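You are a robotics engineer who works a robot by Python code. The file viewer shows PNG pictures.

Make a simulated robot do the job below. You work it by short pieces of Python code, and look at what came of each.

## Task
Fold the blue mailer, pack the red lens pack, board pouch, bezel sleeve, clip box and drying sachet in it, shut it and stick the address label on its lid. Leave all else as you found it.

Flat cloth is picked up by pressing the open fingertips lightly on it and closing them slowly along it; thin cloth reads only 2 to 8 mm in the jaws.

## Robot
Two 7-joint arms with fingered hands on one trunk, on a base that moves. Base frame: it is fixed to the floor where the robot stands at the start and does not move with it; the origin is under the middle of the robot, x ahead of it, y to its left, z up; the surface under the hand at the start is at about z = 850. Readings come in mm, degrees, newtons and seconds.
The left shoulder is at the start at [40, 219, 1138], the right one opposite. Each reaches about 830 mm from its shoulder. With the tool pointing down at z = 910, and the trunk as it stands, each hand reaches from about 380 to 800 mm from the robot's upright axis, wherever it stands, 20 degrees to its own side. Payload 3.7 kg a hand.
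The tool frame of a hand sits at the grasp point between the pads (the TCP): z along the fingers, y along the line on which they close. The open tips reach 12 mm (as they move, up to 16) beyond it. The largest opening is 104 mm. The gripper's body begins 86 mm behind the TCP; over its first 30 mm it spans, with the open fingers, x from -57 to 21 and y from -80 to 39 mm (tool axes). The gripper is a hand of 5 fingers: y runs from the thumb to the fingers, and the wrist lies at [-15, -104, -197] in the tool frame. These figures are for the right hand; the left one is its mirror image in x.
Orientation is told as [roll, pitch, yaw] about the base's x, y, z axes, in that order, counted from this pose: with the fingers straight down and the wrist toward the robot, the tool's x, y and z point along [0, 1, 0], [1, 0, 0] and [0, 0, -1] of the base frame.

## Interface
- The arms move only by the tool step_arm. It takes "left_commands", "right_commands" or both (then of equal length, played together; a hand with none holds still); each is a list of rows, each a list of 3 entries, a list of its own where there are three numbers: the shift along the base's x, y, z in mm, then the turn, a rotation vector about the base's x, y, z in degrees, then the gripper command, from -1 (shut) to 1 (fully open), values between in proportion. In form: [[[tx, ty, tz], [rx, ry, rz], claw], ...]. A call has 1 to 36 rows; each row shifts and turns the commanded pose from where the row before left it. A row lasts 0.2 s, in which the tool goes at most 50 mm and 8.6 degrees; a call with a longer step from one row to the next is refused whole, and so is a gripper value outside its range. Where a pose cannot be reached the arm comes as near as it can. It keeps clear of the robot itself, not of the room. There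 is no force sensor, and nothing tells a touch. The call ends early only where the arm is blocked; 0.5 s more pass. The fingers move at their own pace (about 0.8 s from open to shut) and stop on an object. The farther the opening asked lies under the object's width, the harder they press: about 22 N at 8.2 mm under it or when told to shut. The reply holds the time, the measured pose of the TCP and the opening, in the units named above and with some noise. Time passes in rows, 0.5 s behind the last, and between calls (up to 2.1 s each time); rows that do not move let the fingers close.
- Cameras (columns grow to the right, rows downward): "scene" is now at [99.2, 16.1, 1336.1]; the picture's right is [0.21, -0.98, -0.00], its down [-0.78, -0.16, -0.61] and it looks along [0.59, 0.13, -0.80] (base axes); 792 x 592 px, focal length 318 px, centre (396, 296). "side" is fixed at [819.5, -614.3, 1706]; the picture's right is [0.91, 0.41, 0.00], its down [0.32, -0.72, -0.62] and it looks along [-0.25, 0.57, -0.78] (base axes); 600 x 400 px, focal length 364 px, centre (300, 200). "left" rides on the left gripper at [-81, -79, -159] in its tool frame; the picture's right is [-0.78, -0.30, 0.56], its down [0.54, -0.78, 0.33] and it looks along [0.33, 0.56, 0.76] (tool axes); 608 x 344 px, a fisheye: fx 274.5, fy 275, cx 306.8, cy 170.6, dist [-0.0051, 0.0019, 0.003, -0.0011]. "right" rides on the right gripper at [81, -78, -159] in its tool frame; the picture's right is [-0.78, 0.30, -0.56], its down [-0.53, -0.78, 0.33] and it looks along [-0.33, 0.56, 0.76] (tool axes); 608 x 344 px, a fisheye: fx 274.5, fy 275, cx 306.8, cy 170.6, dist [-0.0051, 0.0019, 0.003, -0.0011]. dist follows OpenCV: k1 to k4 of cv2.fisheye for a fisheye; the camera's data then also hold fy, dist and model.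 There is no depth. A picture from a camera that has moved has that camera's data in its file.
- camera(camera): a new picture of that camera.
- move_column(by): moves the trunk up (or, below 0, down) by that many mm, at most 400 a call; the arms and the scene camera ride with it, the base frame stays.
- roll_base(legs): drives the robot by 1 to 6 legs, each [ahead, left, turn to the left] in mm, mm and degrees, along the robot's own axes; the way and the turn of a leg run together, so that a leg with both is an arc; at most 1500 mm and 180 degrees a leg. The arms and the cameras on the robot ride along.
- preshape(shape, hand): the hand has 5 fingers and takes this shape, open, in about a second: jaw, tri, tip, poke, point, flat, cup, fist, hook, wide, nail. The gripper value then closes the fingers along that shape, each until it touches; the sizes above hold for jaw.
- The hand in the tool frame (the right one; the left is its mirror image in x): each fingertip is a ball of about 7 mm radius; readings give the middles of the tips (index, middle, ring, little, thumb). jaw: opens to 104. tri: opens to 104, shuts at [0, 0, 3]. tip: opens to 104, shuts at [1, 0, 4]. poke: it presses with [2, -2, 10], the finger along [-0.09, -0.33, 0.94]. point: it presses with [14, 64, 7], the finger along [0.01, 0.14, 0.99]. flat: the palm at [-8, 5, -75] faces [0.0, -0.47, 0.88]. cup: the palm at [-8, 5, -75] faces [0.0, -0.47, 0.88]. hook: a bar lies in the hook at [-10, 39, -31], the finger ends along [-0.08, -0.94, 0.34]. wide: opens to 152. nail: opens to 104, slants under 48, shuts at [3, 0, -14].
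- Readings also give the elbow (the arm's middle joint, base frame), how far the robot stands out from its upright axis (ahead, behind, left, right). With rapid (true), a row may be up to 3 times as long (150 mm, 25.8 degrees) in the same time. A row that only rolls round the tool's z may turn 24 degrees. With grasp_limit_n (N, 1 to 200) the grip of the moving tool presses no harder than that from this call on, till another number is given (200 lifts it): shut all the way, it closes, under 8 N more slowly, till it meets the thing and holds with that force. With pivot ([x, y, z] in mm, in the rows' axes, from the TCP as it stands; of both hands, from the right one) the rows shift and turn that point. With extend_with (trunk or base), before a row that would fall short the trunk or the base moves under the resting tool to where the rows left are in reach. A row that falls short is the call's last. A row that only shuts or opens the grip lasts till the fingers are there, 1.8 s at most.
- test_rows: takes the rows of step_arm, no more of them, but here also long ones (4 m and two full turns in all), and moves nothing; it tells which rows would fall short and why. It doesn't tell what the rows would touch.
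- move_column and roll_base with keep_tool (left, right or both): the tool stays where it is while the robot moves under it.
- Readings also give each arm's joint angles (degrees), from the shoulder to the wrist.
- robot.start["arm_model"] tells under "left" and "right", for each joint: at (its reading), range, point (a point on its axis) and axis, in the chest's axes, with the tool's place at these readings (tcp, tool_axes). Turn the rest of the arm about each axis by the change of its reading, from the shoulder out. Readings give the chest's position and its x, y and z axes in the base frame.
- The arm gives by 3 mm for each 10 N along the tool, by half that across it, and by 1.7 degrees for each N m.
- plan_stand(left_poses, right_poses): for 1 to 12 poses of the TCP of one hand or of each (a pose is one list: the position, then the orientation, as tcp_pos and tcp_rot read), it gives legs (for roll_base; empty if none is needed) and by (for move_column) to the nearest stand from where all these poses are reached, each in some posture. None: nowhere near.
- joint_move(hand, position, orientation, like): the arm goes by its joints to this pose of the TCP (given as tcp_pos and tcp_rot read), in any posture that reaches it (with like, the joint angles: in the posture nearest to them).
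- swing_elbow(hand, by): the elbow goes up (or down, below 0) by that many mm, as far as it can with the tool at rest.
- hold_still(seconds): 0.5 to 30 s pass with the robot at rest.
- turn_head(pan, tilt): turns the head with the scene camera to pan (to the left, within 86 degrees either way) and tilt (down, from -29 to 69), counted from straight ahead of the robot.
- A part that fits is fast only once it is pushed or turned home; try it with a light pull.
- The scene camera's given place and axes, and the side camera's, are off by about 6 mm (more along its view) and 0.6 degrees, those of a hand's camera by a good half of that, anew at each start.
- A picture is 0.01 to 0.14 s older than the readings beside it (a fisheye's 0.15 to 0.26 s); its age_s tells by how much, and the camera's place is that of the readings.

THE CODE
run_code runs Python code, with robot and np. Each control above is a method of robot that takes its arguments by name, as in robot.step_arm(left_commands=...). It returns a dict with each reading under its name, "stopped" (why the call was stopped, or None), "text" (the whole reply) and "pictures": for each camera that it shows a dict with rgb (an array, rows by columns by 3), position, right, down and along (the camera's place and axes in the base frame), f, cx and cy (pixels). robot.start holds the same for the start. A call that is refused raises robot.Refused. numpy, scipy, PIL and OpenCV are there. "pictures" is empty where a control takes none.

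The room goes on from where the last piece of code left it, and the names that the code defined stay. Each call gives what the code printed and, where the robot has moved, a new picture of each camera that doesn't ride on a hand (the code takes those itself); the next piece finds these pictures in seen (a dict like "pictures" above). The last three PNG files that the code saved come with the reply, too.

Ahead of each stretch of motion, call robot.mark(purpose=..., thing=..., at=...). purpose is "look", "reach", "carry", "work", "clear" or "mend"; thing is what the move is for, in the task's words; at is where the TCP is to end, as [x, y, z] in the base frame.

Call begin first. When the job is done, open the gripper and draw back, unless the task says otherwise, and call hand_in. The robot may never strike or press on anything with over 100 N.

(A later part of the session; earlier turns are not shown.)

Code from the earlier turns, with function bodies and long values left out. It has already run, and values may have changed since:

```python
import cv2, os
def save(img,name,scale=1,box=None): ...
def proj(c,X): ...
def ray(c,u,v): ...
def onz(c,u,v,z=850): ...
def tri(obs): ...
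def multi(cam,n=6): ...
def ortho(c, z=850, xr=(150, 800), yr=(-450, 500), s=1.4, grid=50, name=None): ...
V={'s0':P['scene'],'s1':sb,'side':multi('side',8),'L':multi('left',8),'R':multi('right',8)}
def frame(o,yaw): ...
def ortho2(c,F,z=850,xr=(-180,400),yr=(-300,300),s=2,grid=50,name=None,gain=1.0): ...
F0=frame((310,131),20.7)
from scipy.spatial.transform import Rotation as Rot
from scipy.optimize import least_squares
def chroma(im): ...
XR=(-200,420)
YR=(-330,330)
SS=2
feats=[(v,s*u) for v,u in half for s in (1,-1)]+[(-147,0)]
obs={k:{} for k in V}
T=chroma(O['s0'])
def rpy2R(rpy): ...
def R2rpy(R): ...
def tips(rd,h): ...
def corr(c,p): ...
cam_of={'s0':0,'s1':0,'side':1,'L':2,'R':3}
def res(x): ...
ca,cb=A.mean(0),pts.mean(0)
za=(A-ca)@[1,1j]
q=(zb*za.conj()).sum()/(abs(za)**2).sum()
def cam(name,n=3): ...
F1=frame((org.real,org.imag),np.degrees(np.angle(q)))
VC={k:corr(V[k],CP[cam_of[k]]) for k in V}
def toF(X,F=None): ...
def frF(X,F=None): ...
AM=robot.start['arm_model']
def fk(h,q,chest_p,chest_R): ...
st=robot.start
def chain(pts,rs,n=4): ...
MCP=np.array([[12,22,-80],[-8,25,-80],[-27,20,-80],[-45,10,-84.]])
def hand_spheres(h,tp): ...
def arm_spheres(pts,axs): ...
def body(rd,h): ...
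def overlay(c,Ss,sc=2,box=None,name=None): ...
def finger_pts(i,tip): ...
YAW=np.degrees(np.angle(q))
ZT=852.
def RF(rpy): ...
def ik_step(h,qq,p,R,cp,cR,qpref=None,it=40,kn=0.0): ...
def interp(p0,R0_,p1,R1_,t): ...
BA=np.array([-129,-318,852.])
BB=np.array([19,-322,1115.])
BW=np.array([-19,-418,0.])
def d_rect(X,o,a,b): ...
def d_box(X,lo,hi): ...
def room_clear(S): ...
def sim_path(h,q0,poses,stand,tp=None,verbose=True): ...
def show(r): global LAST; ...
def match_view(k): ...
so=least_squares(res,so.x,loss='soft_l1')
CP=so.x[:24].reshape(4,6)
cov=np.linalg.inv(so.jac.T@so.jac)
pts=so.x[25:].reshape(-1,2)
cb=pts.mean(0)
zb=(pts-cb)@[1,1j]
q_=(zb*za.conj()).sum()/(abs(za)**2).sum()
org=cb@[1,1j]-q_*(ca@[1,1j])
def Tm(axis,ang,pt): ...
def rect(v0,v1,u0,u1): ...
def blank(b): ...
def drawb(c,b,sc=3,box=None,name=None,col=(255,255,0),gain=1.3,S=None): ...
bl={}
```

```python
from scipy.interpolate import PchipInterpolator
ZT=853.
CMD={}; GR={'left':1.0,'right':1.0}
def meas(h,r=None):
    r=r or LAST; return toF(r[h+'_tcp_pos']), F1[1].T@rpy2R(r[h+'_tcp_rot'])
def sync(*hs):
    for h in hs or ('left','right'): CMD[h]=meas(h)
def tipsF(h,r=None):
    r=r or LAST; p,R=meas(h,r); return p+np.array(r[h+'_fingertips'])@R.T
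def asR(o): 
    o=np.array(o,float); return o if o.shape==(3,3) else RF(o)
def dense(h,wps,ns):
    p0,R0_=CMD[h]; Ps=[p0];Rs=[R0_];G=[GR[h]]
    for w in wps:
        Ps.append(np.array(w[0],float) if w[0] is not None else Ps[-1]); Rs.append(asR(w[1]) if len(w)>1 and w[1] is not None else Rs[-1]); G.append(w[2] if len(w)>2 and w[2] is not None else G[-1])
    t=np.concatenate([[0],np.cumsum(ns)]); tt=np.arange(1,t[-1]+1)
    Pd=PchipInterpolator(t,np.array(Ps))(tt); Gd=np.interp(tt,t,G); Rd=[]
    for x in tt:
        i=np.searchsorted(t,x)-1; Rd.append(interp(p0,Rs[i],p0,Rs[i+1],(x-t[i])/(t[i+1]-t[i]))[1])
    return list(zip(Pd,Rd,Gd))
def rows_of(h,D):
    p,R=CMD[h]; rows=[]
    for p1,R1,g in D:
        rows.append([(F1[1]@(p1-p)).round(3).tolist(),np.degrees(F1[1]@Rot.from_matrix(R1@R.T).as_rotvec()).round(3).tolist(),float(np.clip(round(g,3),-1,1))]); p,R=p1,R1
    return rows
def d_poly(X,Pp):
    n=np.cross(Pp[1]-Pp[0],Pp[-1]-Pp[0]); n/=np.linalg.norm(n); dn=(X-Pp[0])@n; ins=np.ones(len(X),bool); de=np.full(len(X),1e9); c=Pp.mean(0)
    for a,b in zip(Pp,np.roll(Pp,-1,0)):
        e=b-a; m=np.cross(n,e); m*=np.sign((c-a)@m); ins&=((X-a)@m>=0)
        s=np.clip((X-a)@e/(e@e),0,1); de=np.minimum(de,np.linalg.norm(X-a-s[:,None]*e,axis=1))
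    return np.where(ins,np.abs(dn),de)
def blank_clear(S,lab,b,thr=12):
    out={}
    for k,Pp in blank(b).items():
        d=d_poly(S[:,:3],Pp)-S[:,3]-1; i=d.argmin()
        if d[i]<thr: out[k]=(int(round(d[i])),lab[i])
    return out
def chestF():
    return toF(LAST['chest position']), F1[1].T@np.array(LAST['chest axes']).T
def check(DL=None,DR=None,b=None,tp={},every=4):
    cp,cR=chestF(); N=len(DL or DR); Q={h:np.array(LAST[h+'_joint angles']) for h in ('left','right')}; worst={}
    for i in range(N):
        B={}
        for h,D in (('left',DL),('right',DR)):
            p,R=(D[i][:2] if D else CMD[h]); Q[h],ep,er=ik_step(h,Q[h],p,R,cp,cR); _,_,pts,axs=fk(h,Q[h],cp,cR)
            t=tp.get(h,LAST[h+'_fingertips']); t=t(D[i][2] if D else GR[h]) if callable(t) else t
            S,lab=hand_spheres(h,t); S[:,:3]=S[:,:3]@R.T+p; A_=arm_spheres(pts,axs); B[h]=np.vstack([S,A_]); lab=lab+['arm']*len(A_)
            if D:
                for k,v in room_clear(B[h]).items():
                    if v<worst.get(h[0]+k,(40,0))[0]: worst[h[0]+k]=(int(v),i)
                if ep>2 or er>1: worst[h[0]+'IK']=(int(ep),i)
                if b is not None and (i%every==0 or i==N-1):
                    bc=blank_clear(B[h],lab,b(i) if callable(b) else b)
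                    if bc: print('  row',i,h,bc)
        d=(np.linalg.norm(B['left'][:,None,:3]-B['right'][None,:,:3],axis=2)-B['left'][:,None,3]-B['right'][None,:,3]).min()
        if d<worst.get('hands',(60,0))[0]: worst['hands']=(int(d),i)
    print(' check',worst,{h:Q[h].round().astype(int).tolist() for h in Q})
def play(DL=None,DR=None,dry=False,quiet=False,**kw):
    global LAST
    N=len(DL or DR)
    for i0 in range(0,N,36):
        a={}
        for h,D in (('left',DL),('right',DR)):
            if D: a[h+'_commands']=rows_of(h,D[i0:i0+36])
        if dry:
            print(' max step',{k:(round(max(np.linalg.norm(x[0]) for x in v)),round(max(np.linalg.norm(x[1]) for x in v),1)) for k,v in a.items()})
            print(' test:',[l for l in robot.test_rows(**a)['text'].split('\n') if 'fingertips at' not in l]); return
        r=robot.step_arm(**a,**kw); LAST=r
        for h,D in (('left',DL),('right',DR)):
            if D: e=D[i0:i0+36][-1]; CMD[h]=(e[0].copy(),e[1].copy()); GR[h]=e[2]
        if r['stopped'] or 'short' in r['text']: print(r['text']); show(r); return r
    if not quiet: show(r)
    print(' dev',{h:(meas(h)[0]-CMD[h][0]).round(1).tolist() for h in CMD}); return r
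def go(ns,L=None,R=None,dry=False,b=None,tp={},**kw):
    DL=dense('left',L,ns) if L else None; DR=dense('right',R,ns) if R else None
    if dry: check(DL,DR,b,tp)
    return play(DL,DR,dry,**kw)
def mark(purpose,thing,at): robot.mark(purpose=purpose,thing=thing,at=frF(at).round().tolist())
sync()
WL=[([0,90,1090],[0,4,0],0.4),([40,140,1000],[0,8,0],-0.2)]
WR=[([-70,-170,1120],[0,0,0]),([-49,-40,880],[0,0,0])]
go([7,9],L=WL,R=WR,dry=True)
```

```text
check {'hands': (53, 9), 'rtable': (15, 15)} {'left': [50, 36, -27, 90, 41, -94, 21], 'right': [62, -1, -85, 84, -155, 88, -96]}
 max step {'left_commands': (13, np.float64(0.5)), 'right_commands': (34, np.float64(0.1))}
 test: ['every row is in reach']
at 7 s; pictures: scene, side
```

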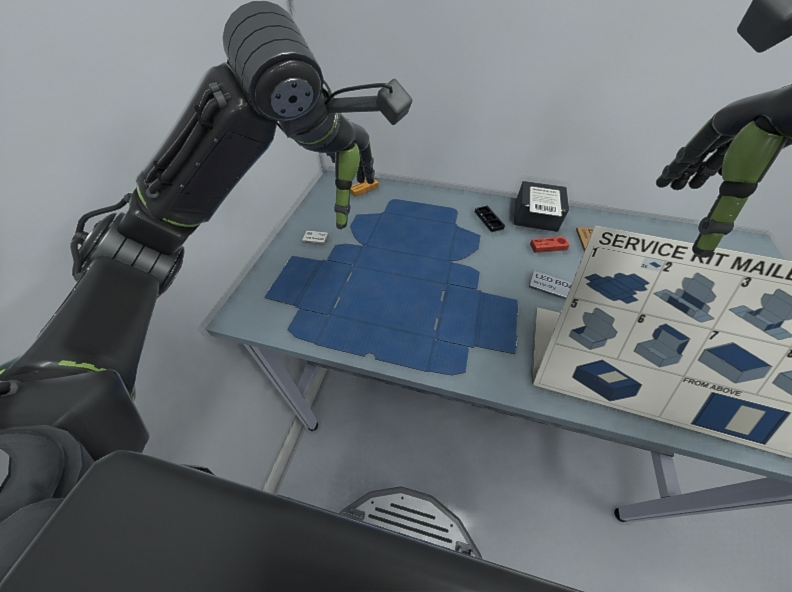

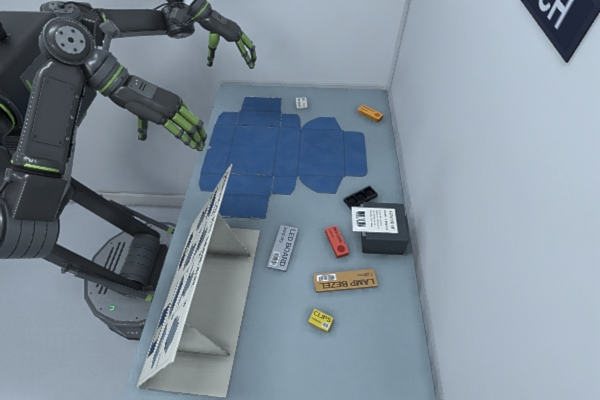

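```python
mark("reach","blue mailer",[-49,-40,880])
r=robot.preshape(shape='nail',hand='left'); LAST=r; print(r['left_fingertips'],r['left_opening'])
r=go([7,9],L=WL,R=WR)
print(r['left_fingertips'],r['right_fingertips'])
cl=cam('left',4); cs=cam('scene',4)
save(cl['rgb'],'a.png',5,(200,100,460,344))
uv=proj(cs,frF(meas('left')[0])); save(cs['rgb'],'b.png',10,(int(uv[0])-50,int(uv[1])-60,int(uv[0])+50,int(uv[1])+30))
cr=cam('right',4); drawb(cr,bl,2.4,None,'c.png');
```

```text
[[-1.3, 58.4, 3.0], [9.2, -4.6, -45.6], [25.1, -7.7, -51.9], [37.1, -9.4, -56.9], [-1.2, -58.5, 2.0]] 103.1
t=12.5 stopped=None
 left: F [  37.1  139.  1001.9] rpy [-0.3  7.5 -0.4] open 41.9 nail elb [-285.  287. 1121.] q [ 59  46 -45  91  53 -85  30]
 right: F [-51.1 -40.9 884.3] rpy [-0.1 -0.2 -0.1] open 103.5 jaw elb [-180. -346. 1140.] q [  75   -1 -100   86 -142   82  -84]
 robot F [-528. -154.] hd 0.5 chest z 1223.6
 left joints allow a turn about the tool's z of: [100.0, -120.0]
 right joints allow a turn about the tool's z of: [60.0, -60.0]
 dev {'left': [-2.9, -1.0, 1.9], 'right': [-2.1, -0.9, 4.3]}
[[-0.7, 27.7, -14.5], [9.7, -4.7, -47.2], [24.8, -7.1, -54.8], [36.1, -8.1, -62.1], [-1.2, -29.1, -15.0]] [[6.0, 58.4, 3.3], [-11.1, 59.0, 4.4], [-27.5, 58.4, 0.0], [-43.0, 57.3, -18.9], [0.0, -58.7, 1.8]]
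at 12 s; pictures: scene, side, a.png, b.png, c.png
```

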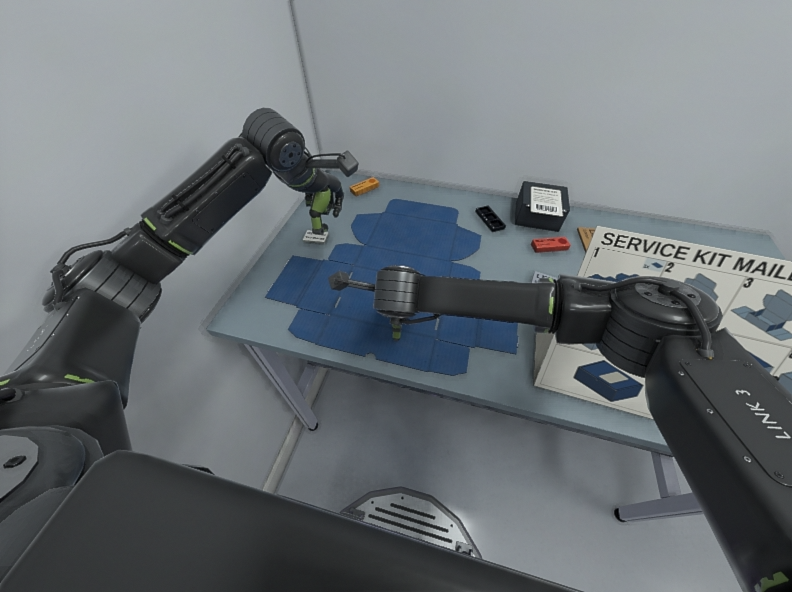

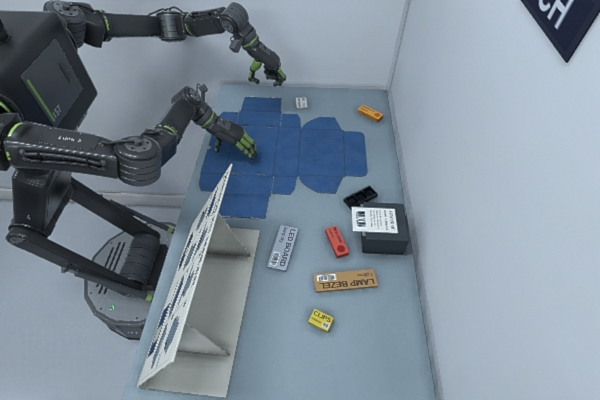

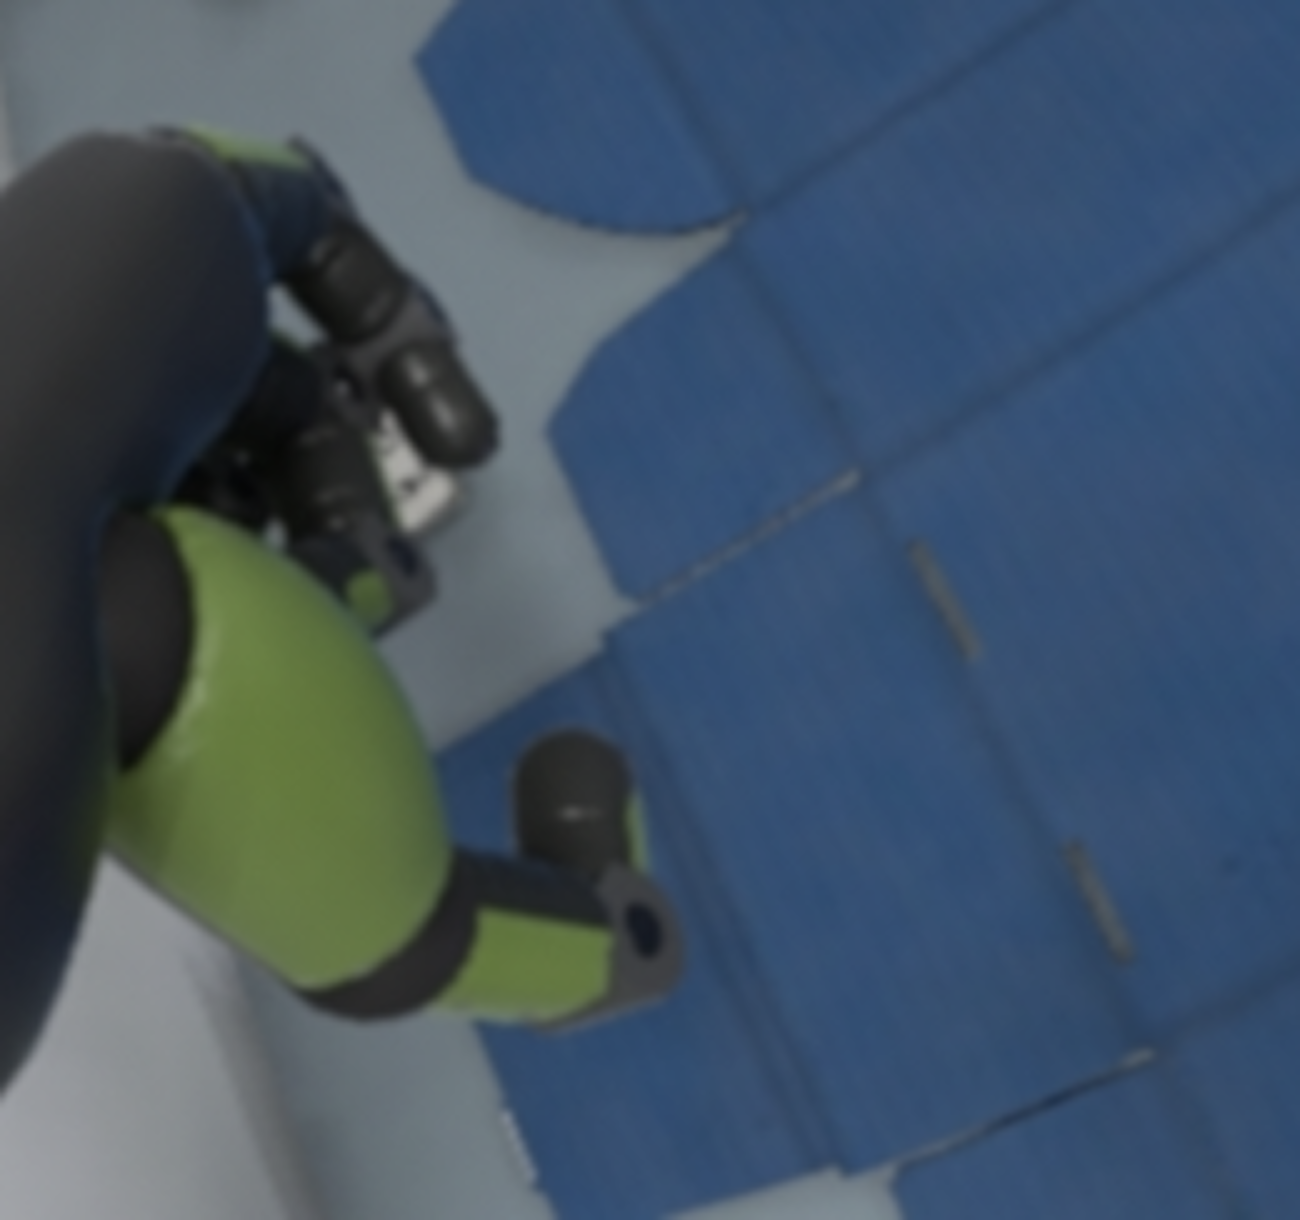

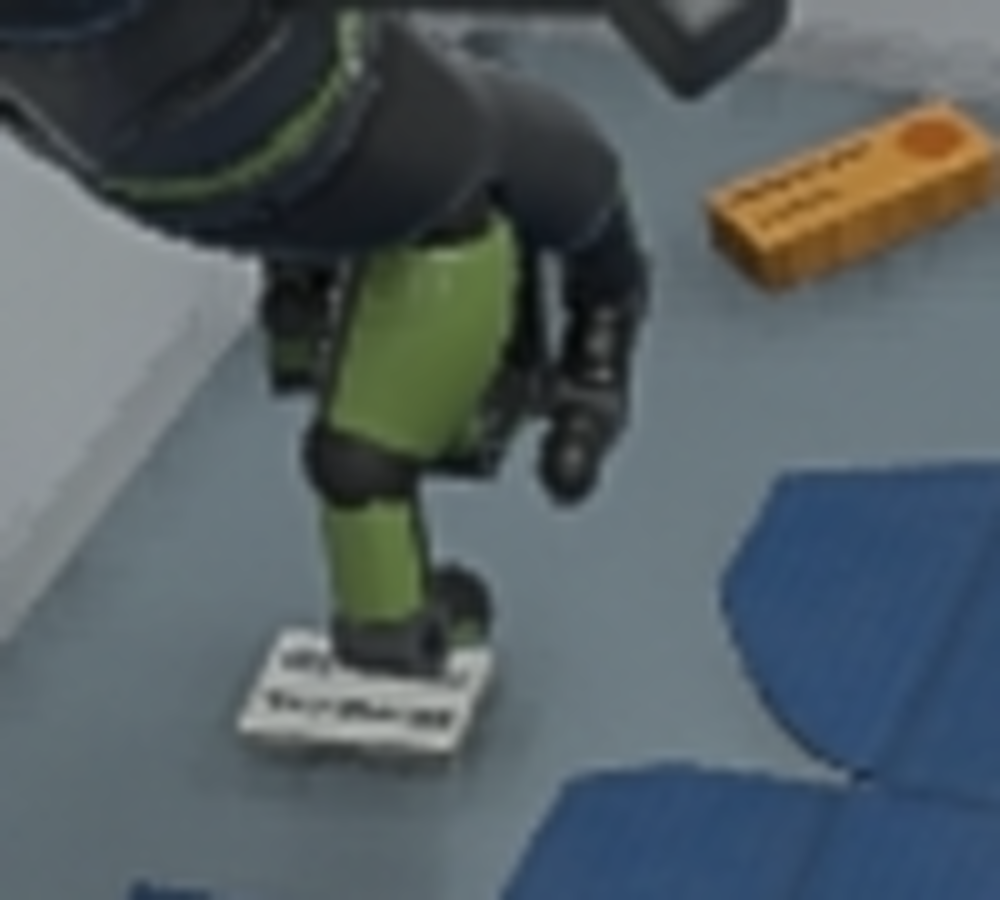

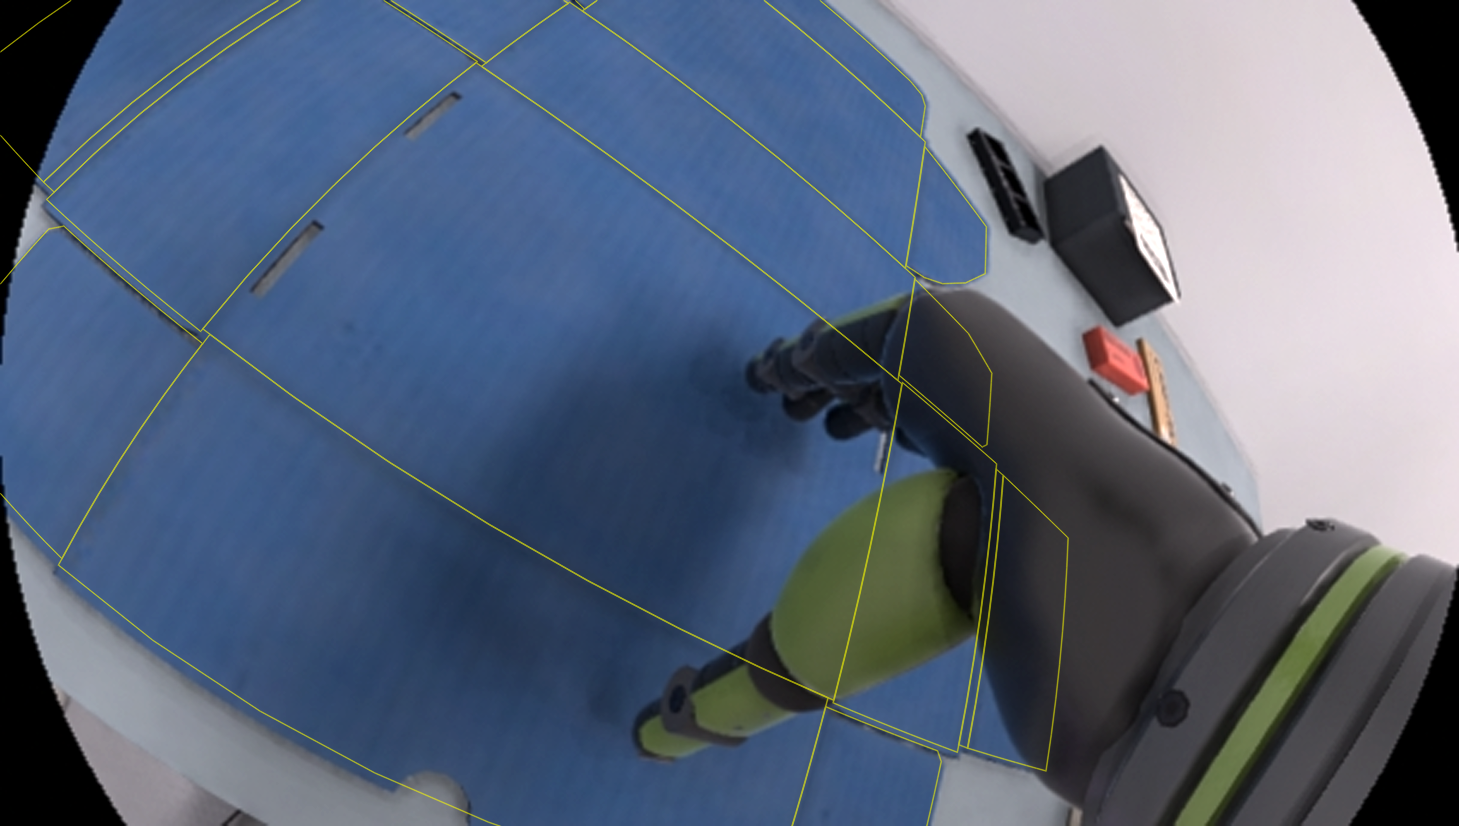

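```python
def now():
    global LAST
    LAST=robot.camera(camera='side'); return LAST
show(now()); print({h:(meas(h)[0]-CMD[h][0]).round(1).tolist() for h in CMD})
mark("reach","blue mailer",[-49,-40,863])
def rel(h,d,n=1,g=None,**kw):
    w=[(CMD[h][0]+np.array(d,float),None,g)]
    return go([n],L=w if h=='left' else None,R=w if h=='right' else None,**kw)
z0=meas('right')[0][2]-CMD['right'][0][2]
r=rel('right',[0,0,869.5-meas('right')[0][2]],2,quiet=True); print(meas('right')[0].round(1),r['right_fingertips'][:2],r['right_fingertips'][4])
for i in range(5):
    r=rel('right',[0,0,-2],1,quiet=True); dv=meas('right')[0][2]-CMD['right'][0][2]-z0
    print(meas('right')[0].round(1),round(dv,1),r['right_fingertips'][:2],r['right_fingertips'][4])
    if dv>1.2: break
```

```text
Traceback (most recent call last):
  File "code15", line 5, in <module>
    show(now()); print({h:(meas(h)[0]-CMD[h][0]).round(1).tolist() for h in CMD})
    ~~~~^^^^^^^
  File "code11", line 6, in show
    out=f"t={r['clock']} stopped={r['stopped']}"
             ~^^^^^^^^^
KeyError: 'clock'
at 12 s; pictures: none, as the robot has not moved
```

```python
print(LAST['text'][:300]); LAST=r
mark("reach","blue mailer",[-49,-40,863])
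def rel(h,d,n=1,g=None,**kw):
    w=[(CMD[h][0]+np.array(d,float),None,g)]
    return go([n],L=w if h=='left' else None,R=w if h=='right' else None,**kw)
r=rel('right',[0,0,-12],3,quiet=True); print(meas('right')[0].round(1),r['right_fingertips'][:2],r['right_fingertips'][4])
z0=meas('right')[0][2]-CMD['right'][0][2]
for i in range(6):
    r=rel('right',[0,0,-2],1,quiet=True); dv=meas('right')[0][2]-CMD['right'][0][2]-z0
    print(meas('right')[0].round(1),round(dv,1),r['right_fingertips'][:2],r['right_fingertips'][4])
    if dv>1.2 or r['right_fingertips'][1][2]<2.8: break
```

```text
taken
 dev {'left': [-2.8, -0.5, 1.7], 'right': [-1.1, -0.3, 2.0]}
[-50.1 -40.3 870. ] [[6.0, 58.4, 3.3], [-11.1, 59.0, 4.4]] [0.0, -58.7, 1.8]
 dev {'left': [-2.8, -0.5, 1.7], 'right': [-1.8, 0.1, 2.4]}
[-50.8 -39.9 868.4] 0.4 [[6.0, 58.4, 3.3], [-11.1, 59.0, 4.4]] [0.0, -58.7, 1.8]
 dev {'left': [-2.9, -0.6, 1.7], 'right': [-1.4, -0.6, 3.9]}
[-50.4 -40.6 867.9] 1.9 [[6.0, 58.4, 3.3], [-11.1, 59.0, 4.4]] [0.0, -58.7, 1.8]
at 15 s; pictures: scene, side
```

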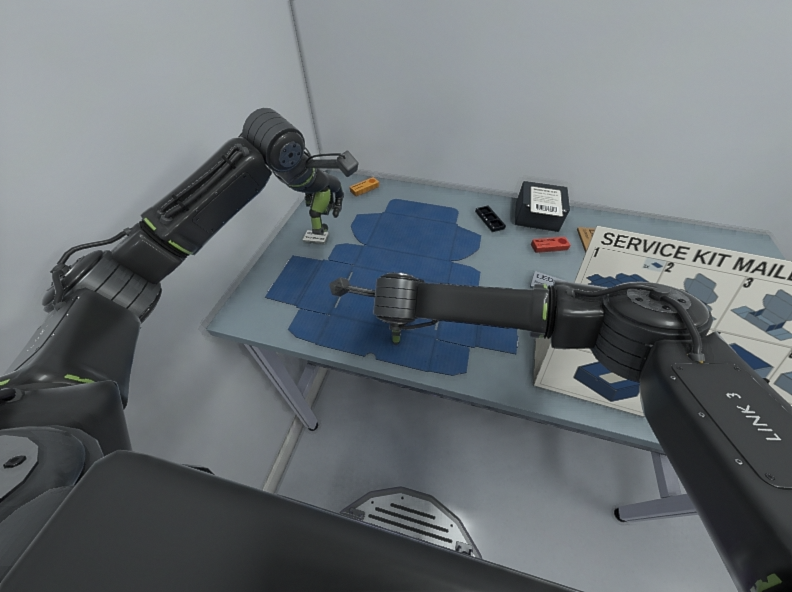

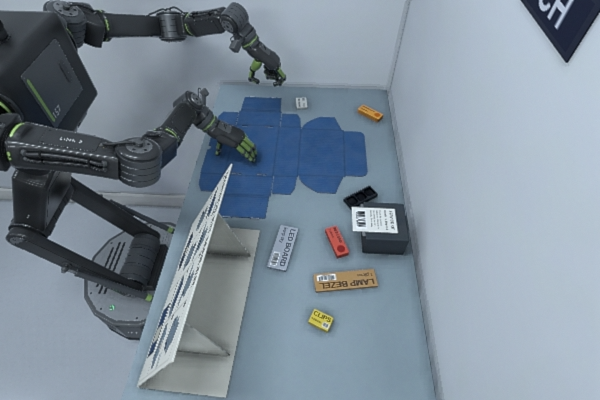

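```python
ZT=855.
CMD['left']=(CMD['left'][0]+[-2.8,-0.5,1.7],RF([-0.3,7.5,-0.4])); CMD['right']=(CMD['right'][0]+[-1.4,-0.4,2.0],CMD['right'][1])
pr=CMD['right'][0]
WR=[(pr+[0,0,-0.8],),(pr+[-125,0,-0.8],)]
WL=[(CMD['left'][0]+[5,0,-5],),([144,140,890],[0,8,0])]
go([1,12],L=WL,R=WR,dry=True)
robot.test_rows(left_commands=rows_of('left',[(np.array([150,140,848.]),RF([0,8,0]),-0.2)]))['text']
print(robot.test_rows(left_commands=rows_of('left',[(np.array([150,140,848.]),RF([0,8,0]),-0.2)]))['text'])
```

```text
check {'lLwall': (22, 0), 'rtable': (-1, 12), 'ltable': (38, 12)} {'left': [63, 26, -50, 47, 48, -63, 13], 'right': [70, -3, -106, 104, -147, 96, -67]}
 max step {'left_commands': (17, np.float64(0.1)), 'right_commands': (19, np.float64(0.0))}
 test: ['every row is in reach']
every row is in reach
left fingertips at the last pose, as now bent (base frame): [[431.0, 334.0, 858.0], [403.0, 333.0, 895.0], [395.0, 347.0, 903.0], [391.0, 358.0, 911.0], [379.0, 313.0, 867.0]]
at 15 s; pictures: scene, side
```

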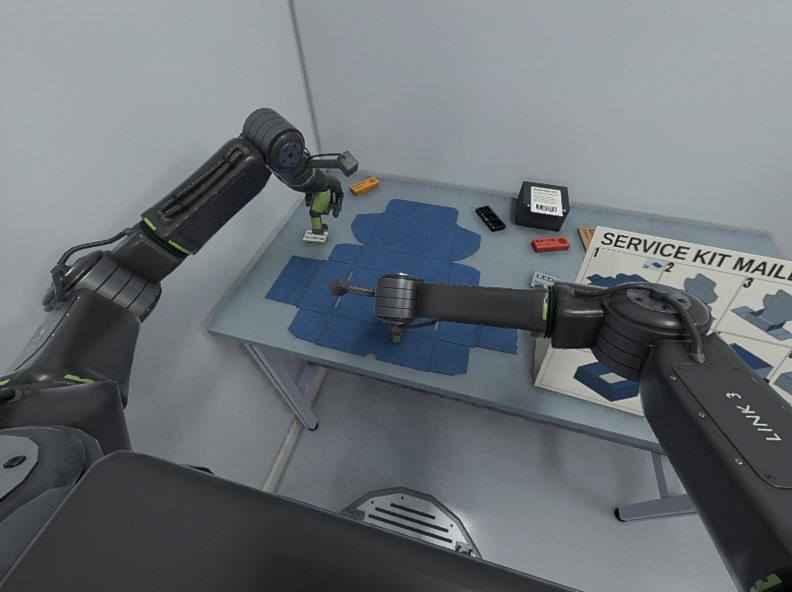

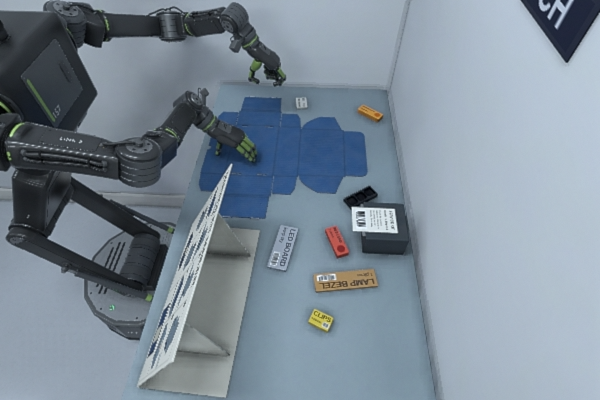

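```python
mark("work","blue mailer",pr+[-125,0,0])
r=go([1,12],L=WL,R=WR)
bl={'v':-125}
def views(b,names=('scene','left','right'),n=3,S=None,boxes={}):
    C={}
    for nm,fn in zip(names,('a.png','b.png','c.png')):
        c=C[nm]=cam(nm,n)
        if nm in('scene','side'):
            cen=proj(c,frF([(b or bl).get('v',0)+40,(b or bl).get('u',0),900])); w,hh=(170,125) if nm=='scene' else (110,85)
            box=boxes.get(nm,(max(0,int(cen[0]-w)),max(0,int(cen[1]-hh)),int(cen[0]+w),int(cen[1]+hh))); drawb(c,b,4 if nm=='scene' else 6,box,fn,S=S)
        else: drawb(c,b,2.4,boxes.get(nm),fn,S=S)
    return C
C=views(bl)
```

```text
t=17.7 stopped=None
 left: F [145.2 140.7 890.5] rpy [0.1 8.1 0.1] open 41.9 nail elb [-225.  194. 1103.] q [ 63  26 -49  46  48 -64  12]
 right: F [-176.7  -39.3  865.9] rpy [-0.1 -0.3 -0.1] open 103.5 jaw elb [-205. -342. 1081.] q [  63   -2 -100  104 -154  100  -74]
 robot F [-528. -154.] hd 0.5 chest z 1223.3
 left joints allow a turn about the tool's z of: [30.0, -60.0]
 right joints allow a turn about the tool's z of: [70.0, -90.0]
 dev {'left': [1.2, 0.7, 0.5], 'right': [-1.3, 1.1, 0.7]}
at 18 s; pictures: scene, side, a.png, b.png, c.png
```

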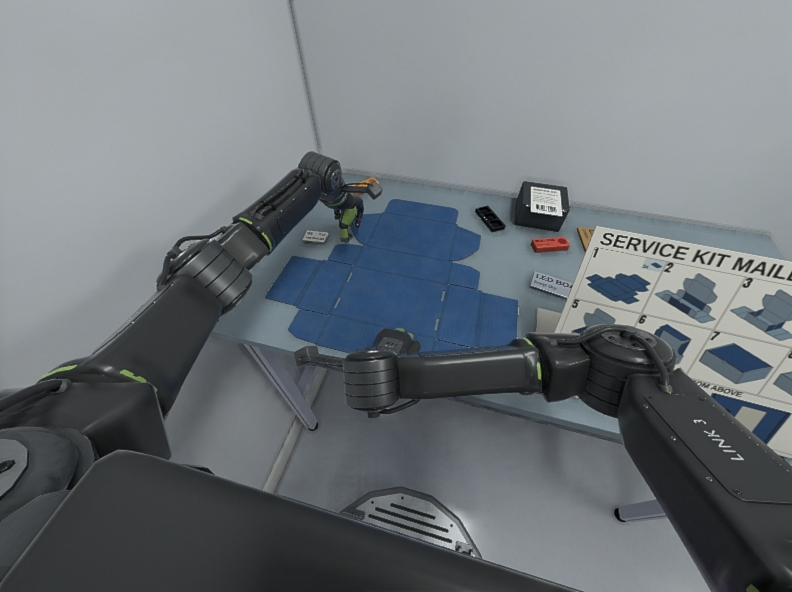

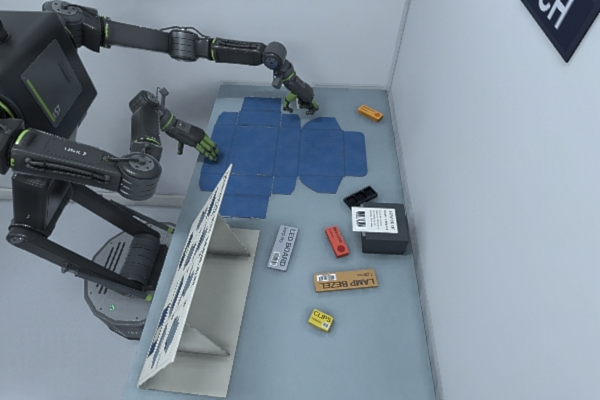

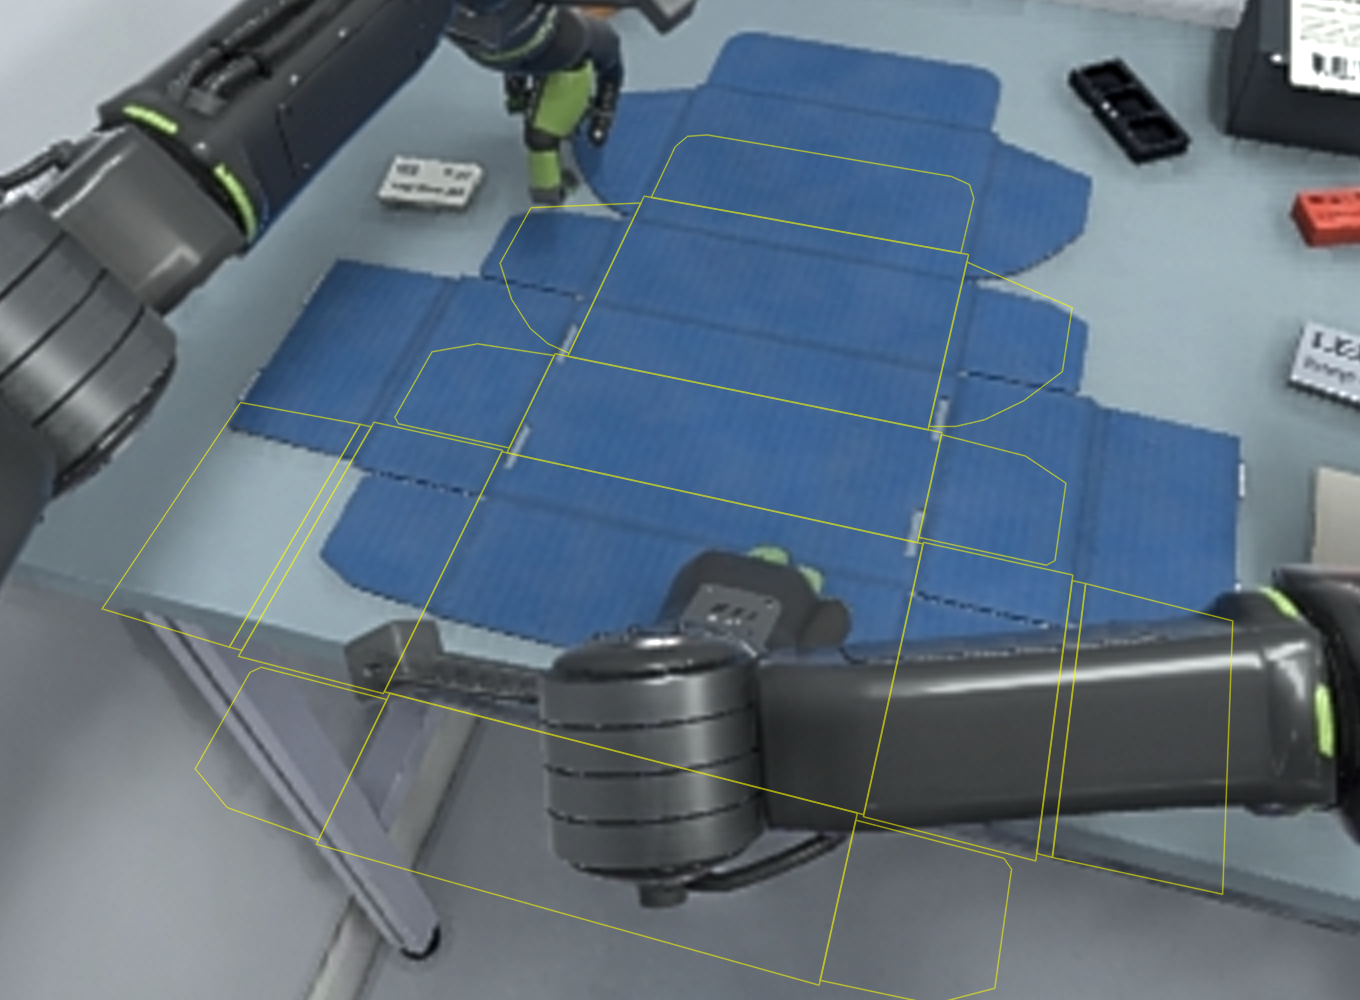

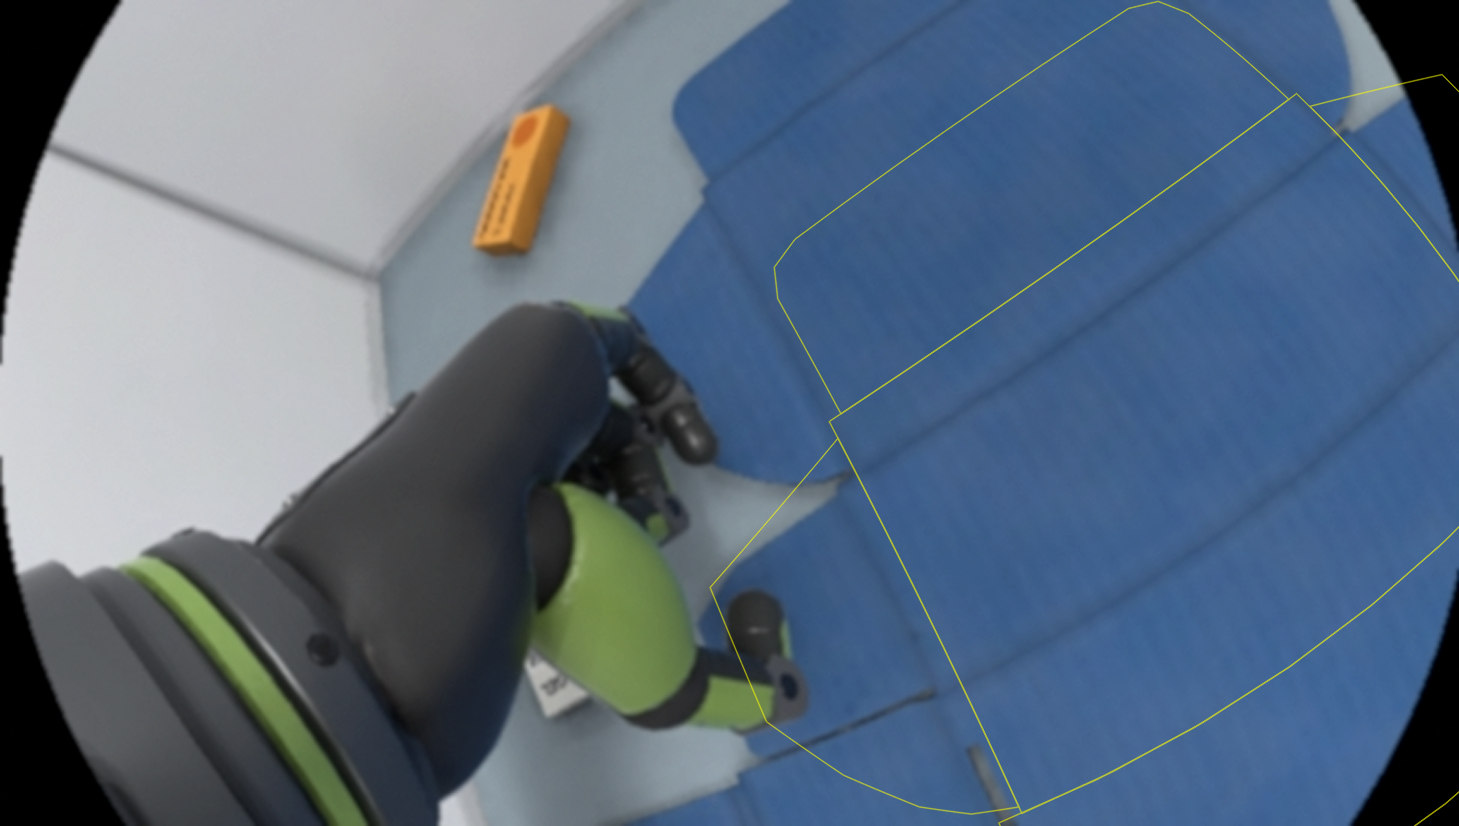

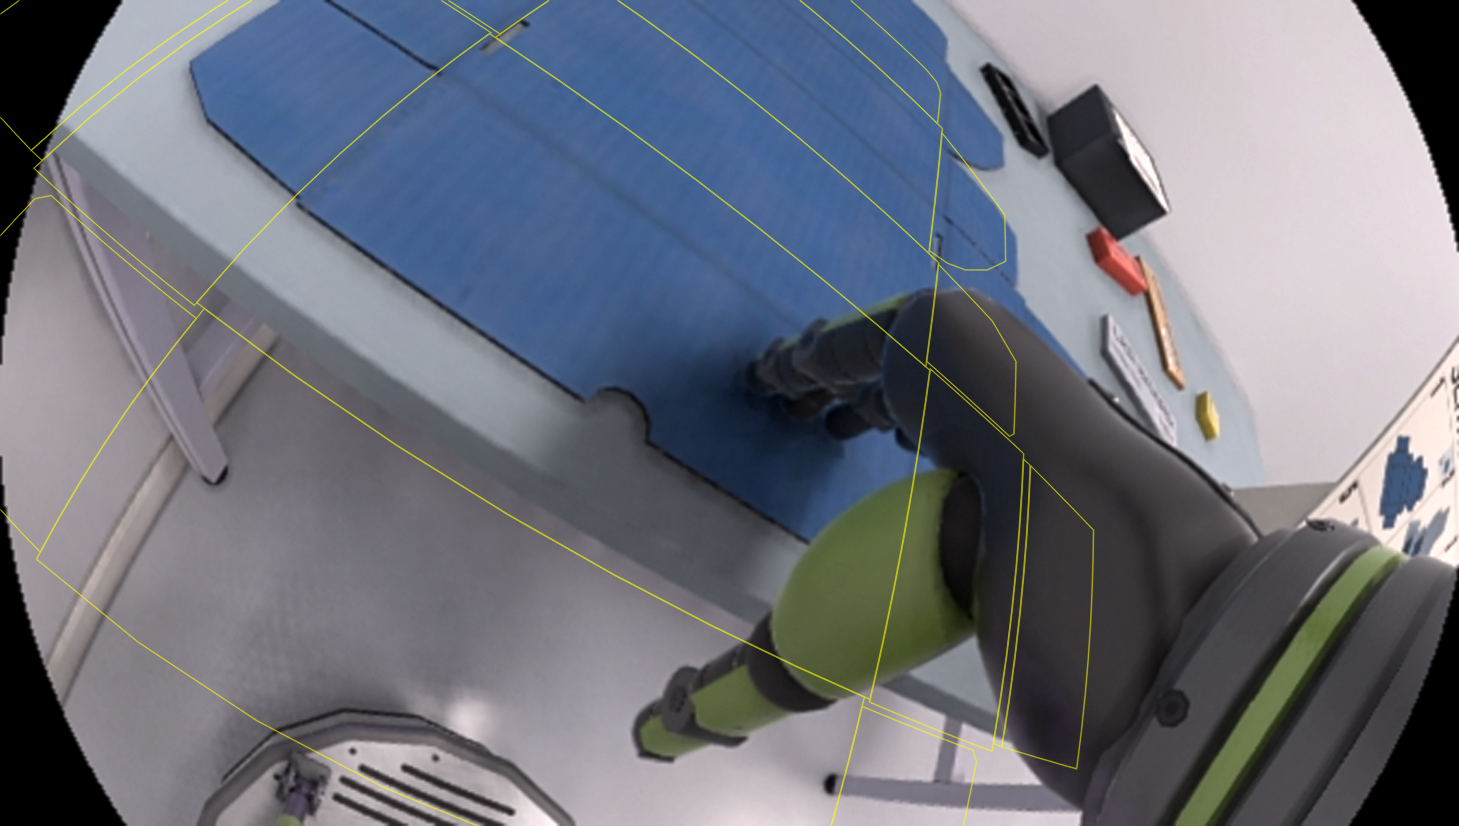

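```python
bl={}
drawb(C['right'],bl,2.4,None,'a.png'); drawb(C['left'],bl,2.4,None,'b.png')
mark("mend","blue mailer",[-176,-40,861])
for i in range(2):
    r=rel('right',[0,0,-2],1,quiet=True)
    print(meas('right')[0].round(1),R2rpy(meas('right')[1]).round(1),CMD['right'][0].round(1),r['right_fingertips'][:3],r['right_fingertips'][4],r['chest position'])
save(cam('right',4)['rgb'],'c.png',8,(270,120,400,220))
```

```text
dev {'left': [1.3, 0.4, 0.6], 'right': [0.2, 0.5, 1.3]}
[-175.2  -39.9  864.5] [-0.1 -0.3 -0.1] [-175.4  -40.4  863.2] [[6.0, 58.4, 3.3], [-11.1, 59.0, 4.4], [-27.5, 58.4, 0.0]] [0.0, -58.7, 1.8] [-120.5, -192.8, 1223.3]
 dev {'left': [1.0, 0.7, 0.4], 'right': [-1.2, 1.0, 2.6]}
[-176.6  -39.4  863.8] [-0.1 -0.8  0. ] [-175.4  -40.4  861.2] [[6.0, 58.4, 3.3], [-11.1, 59.0, 4.4], [-27.5, 58.4, 0.0]] [0.0, -58.7, 1.8] [-120.9, -193.0, 1223.3]
at 19 s; pictures: scene, side, a.png, b.png, c.png
```

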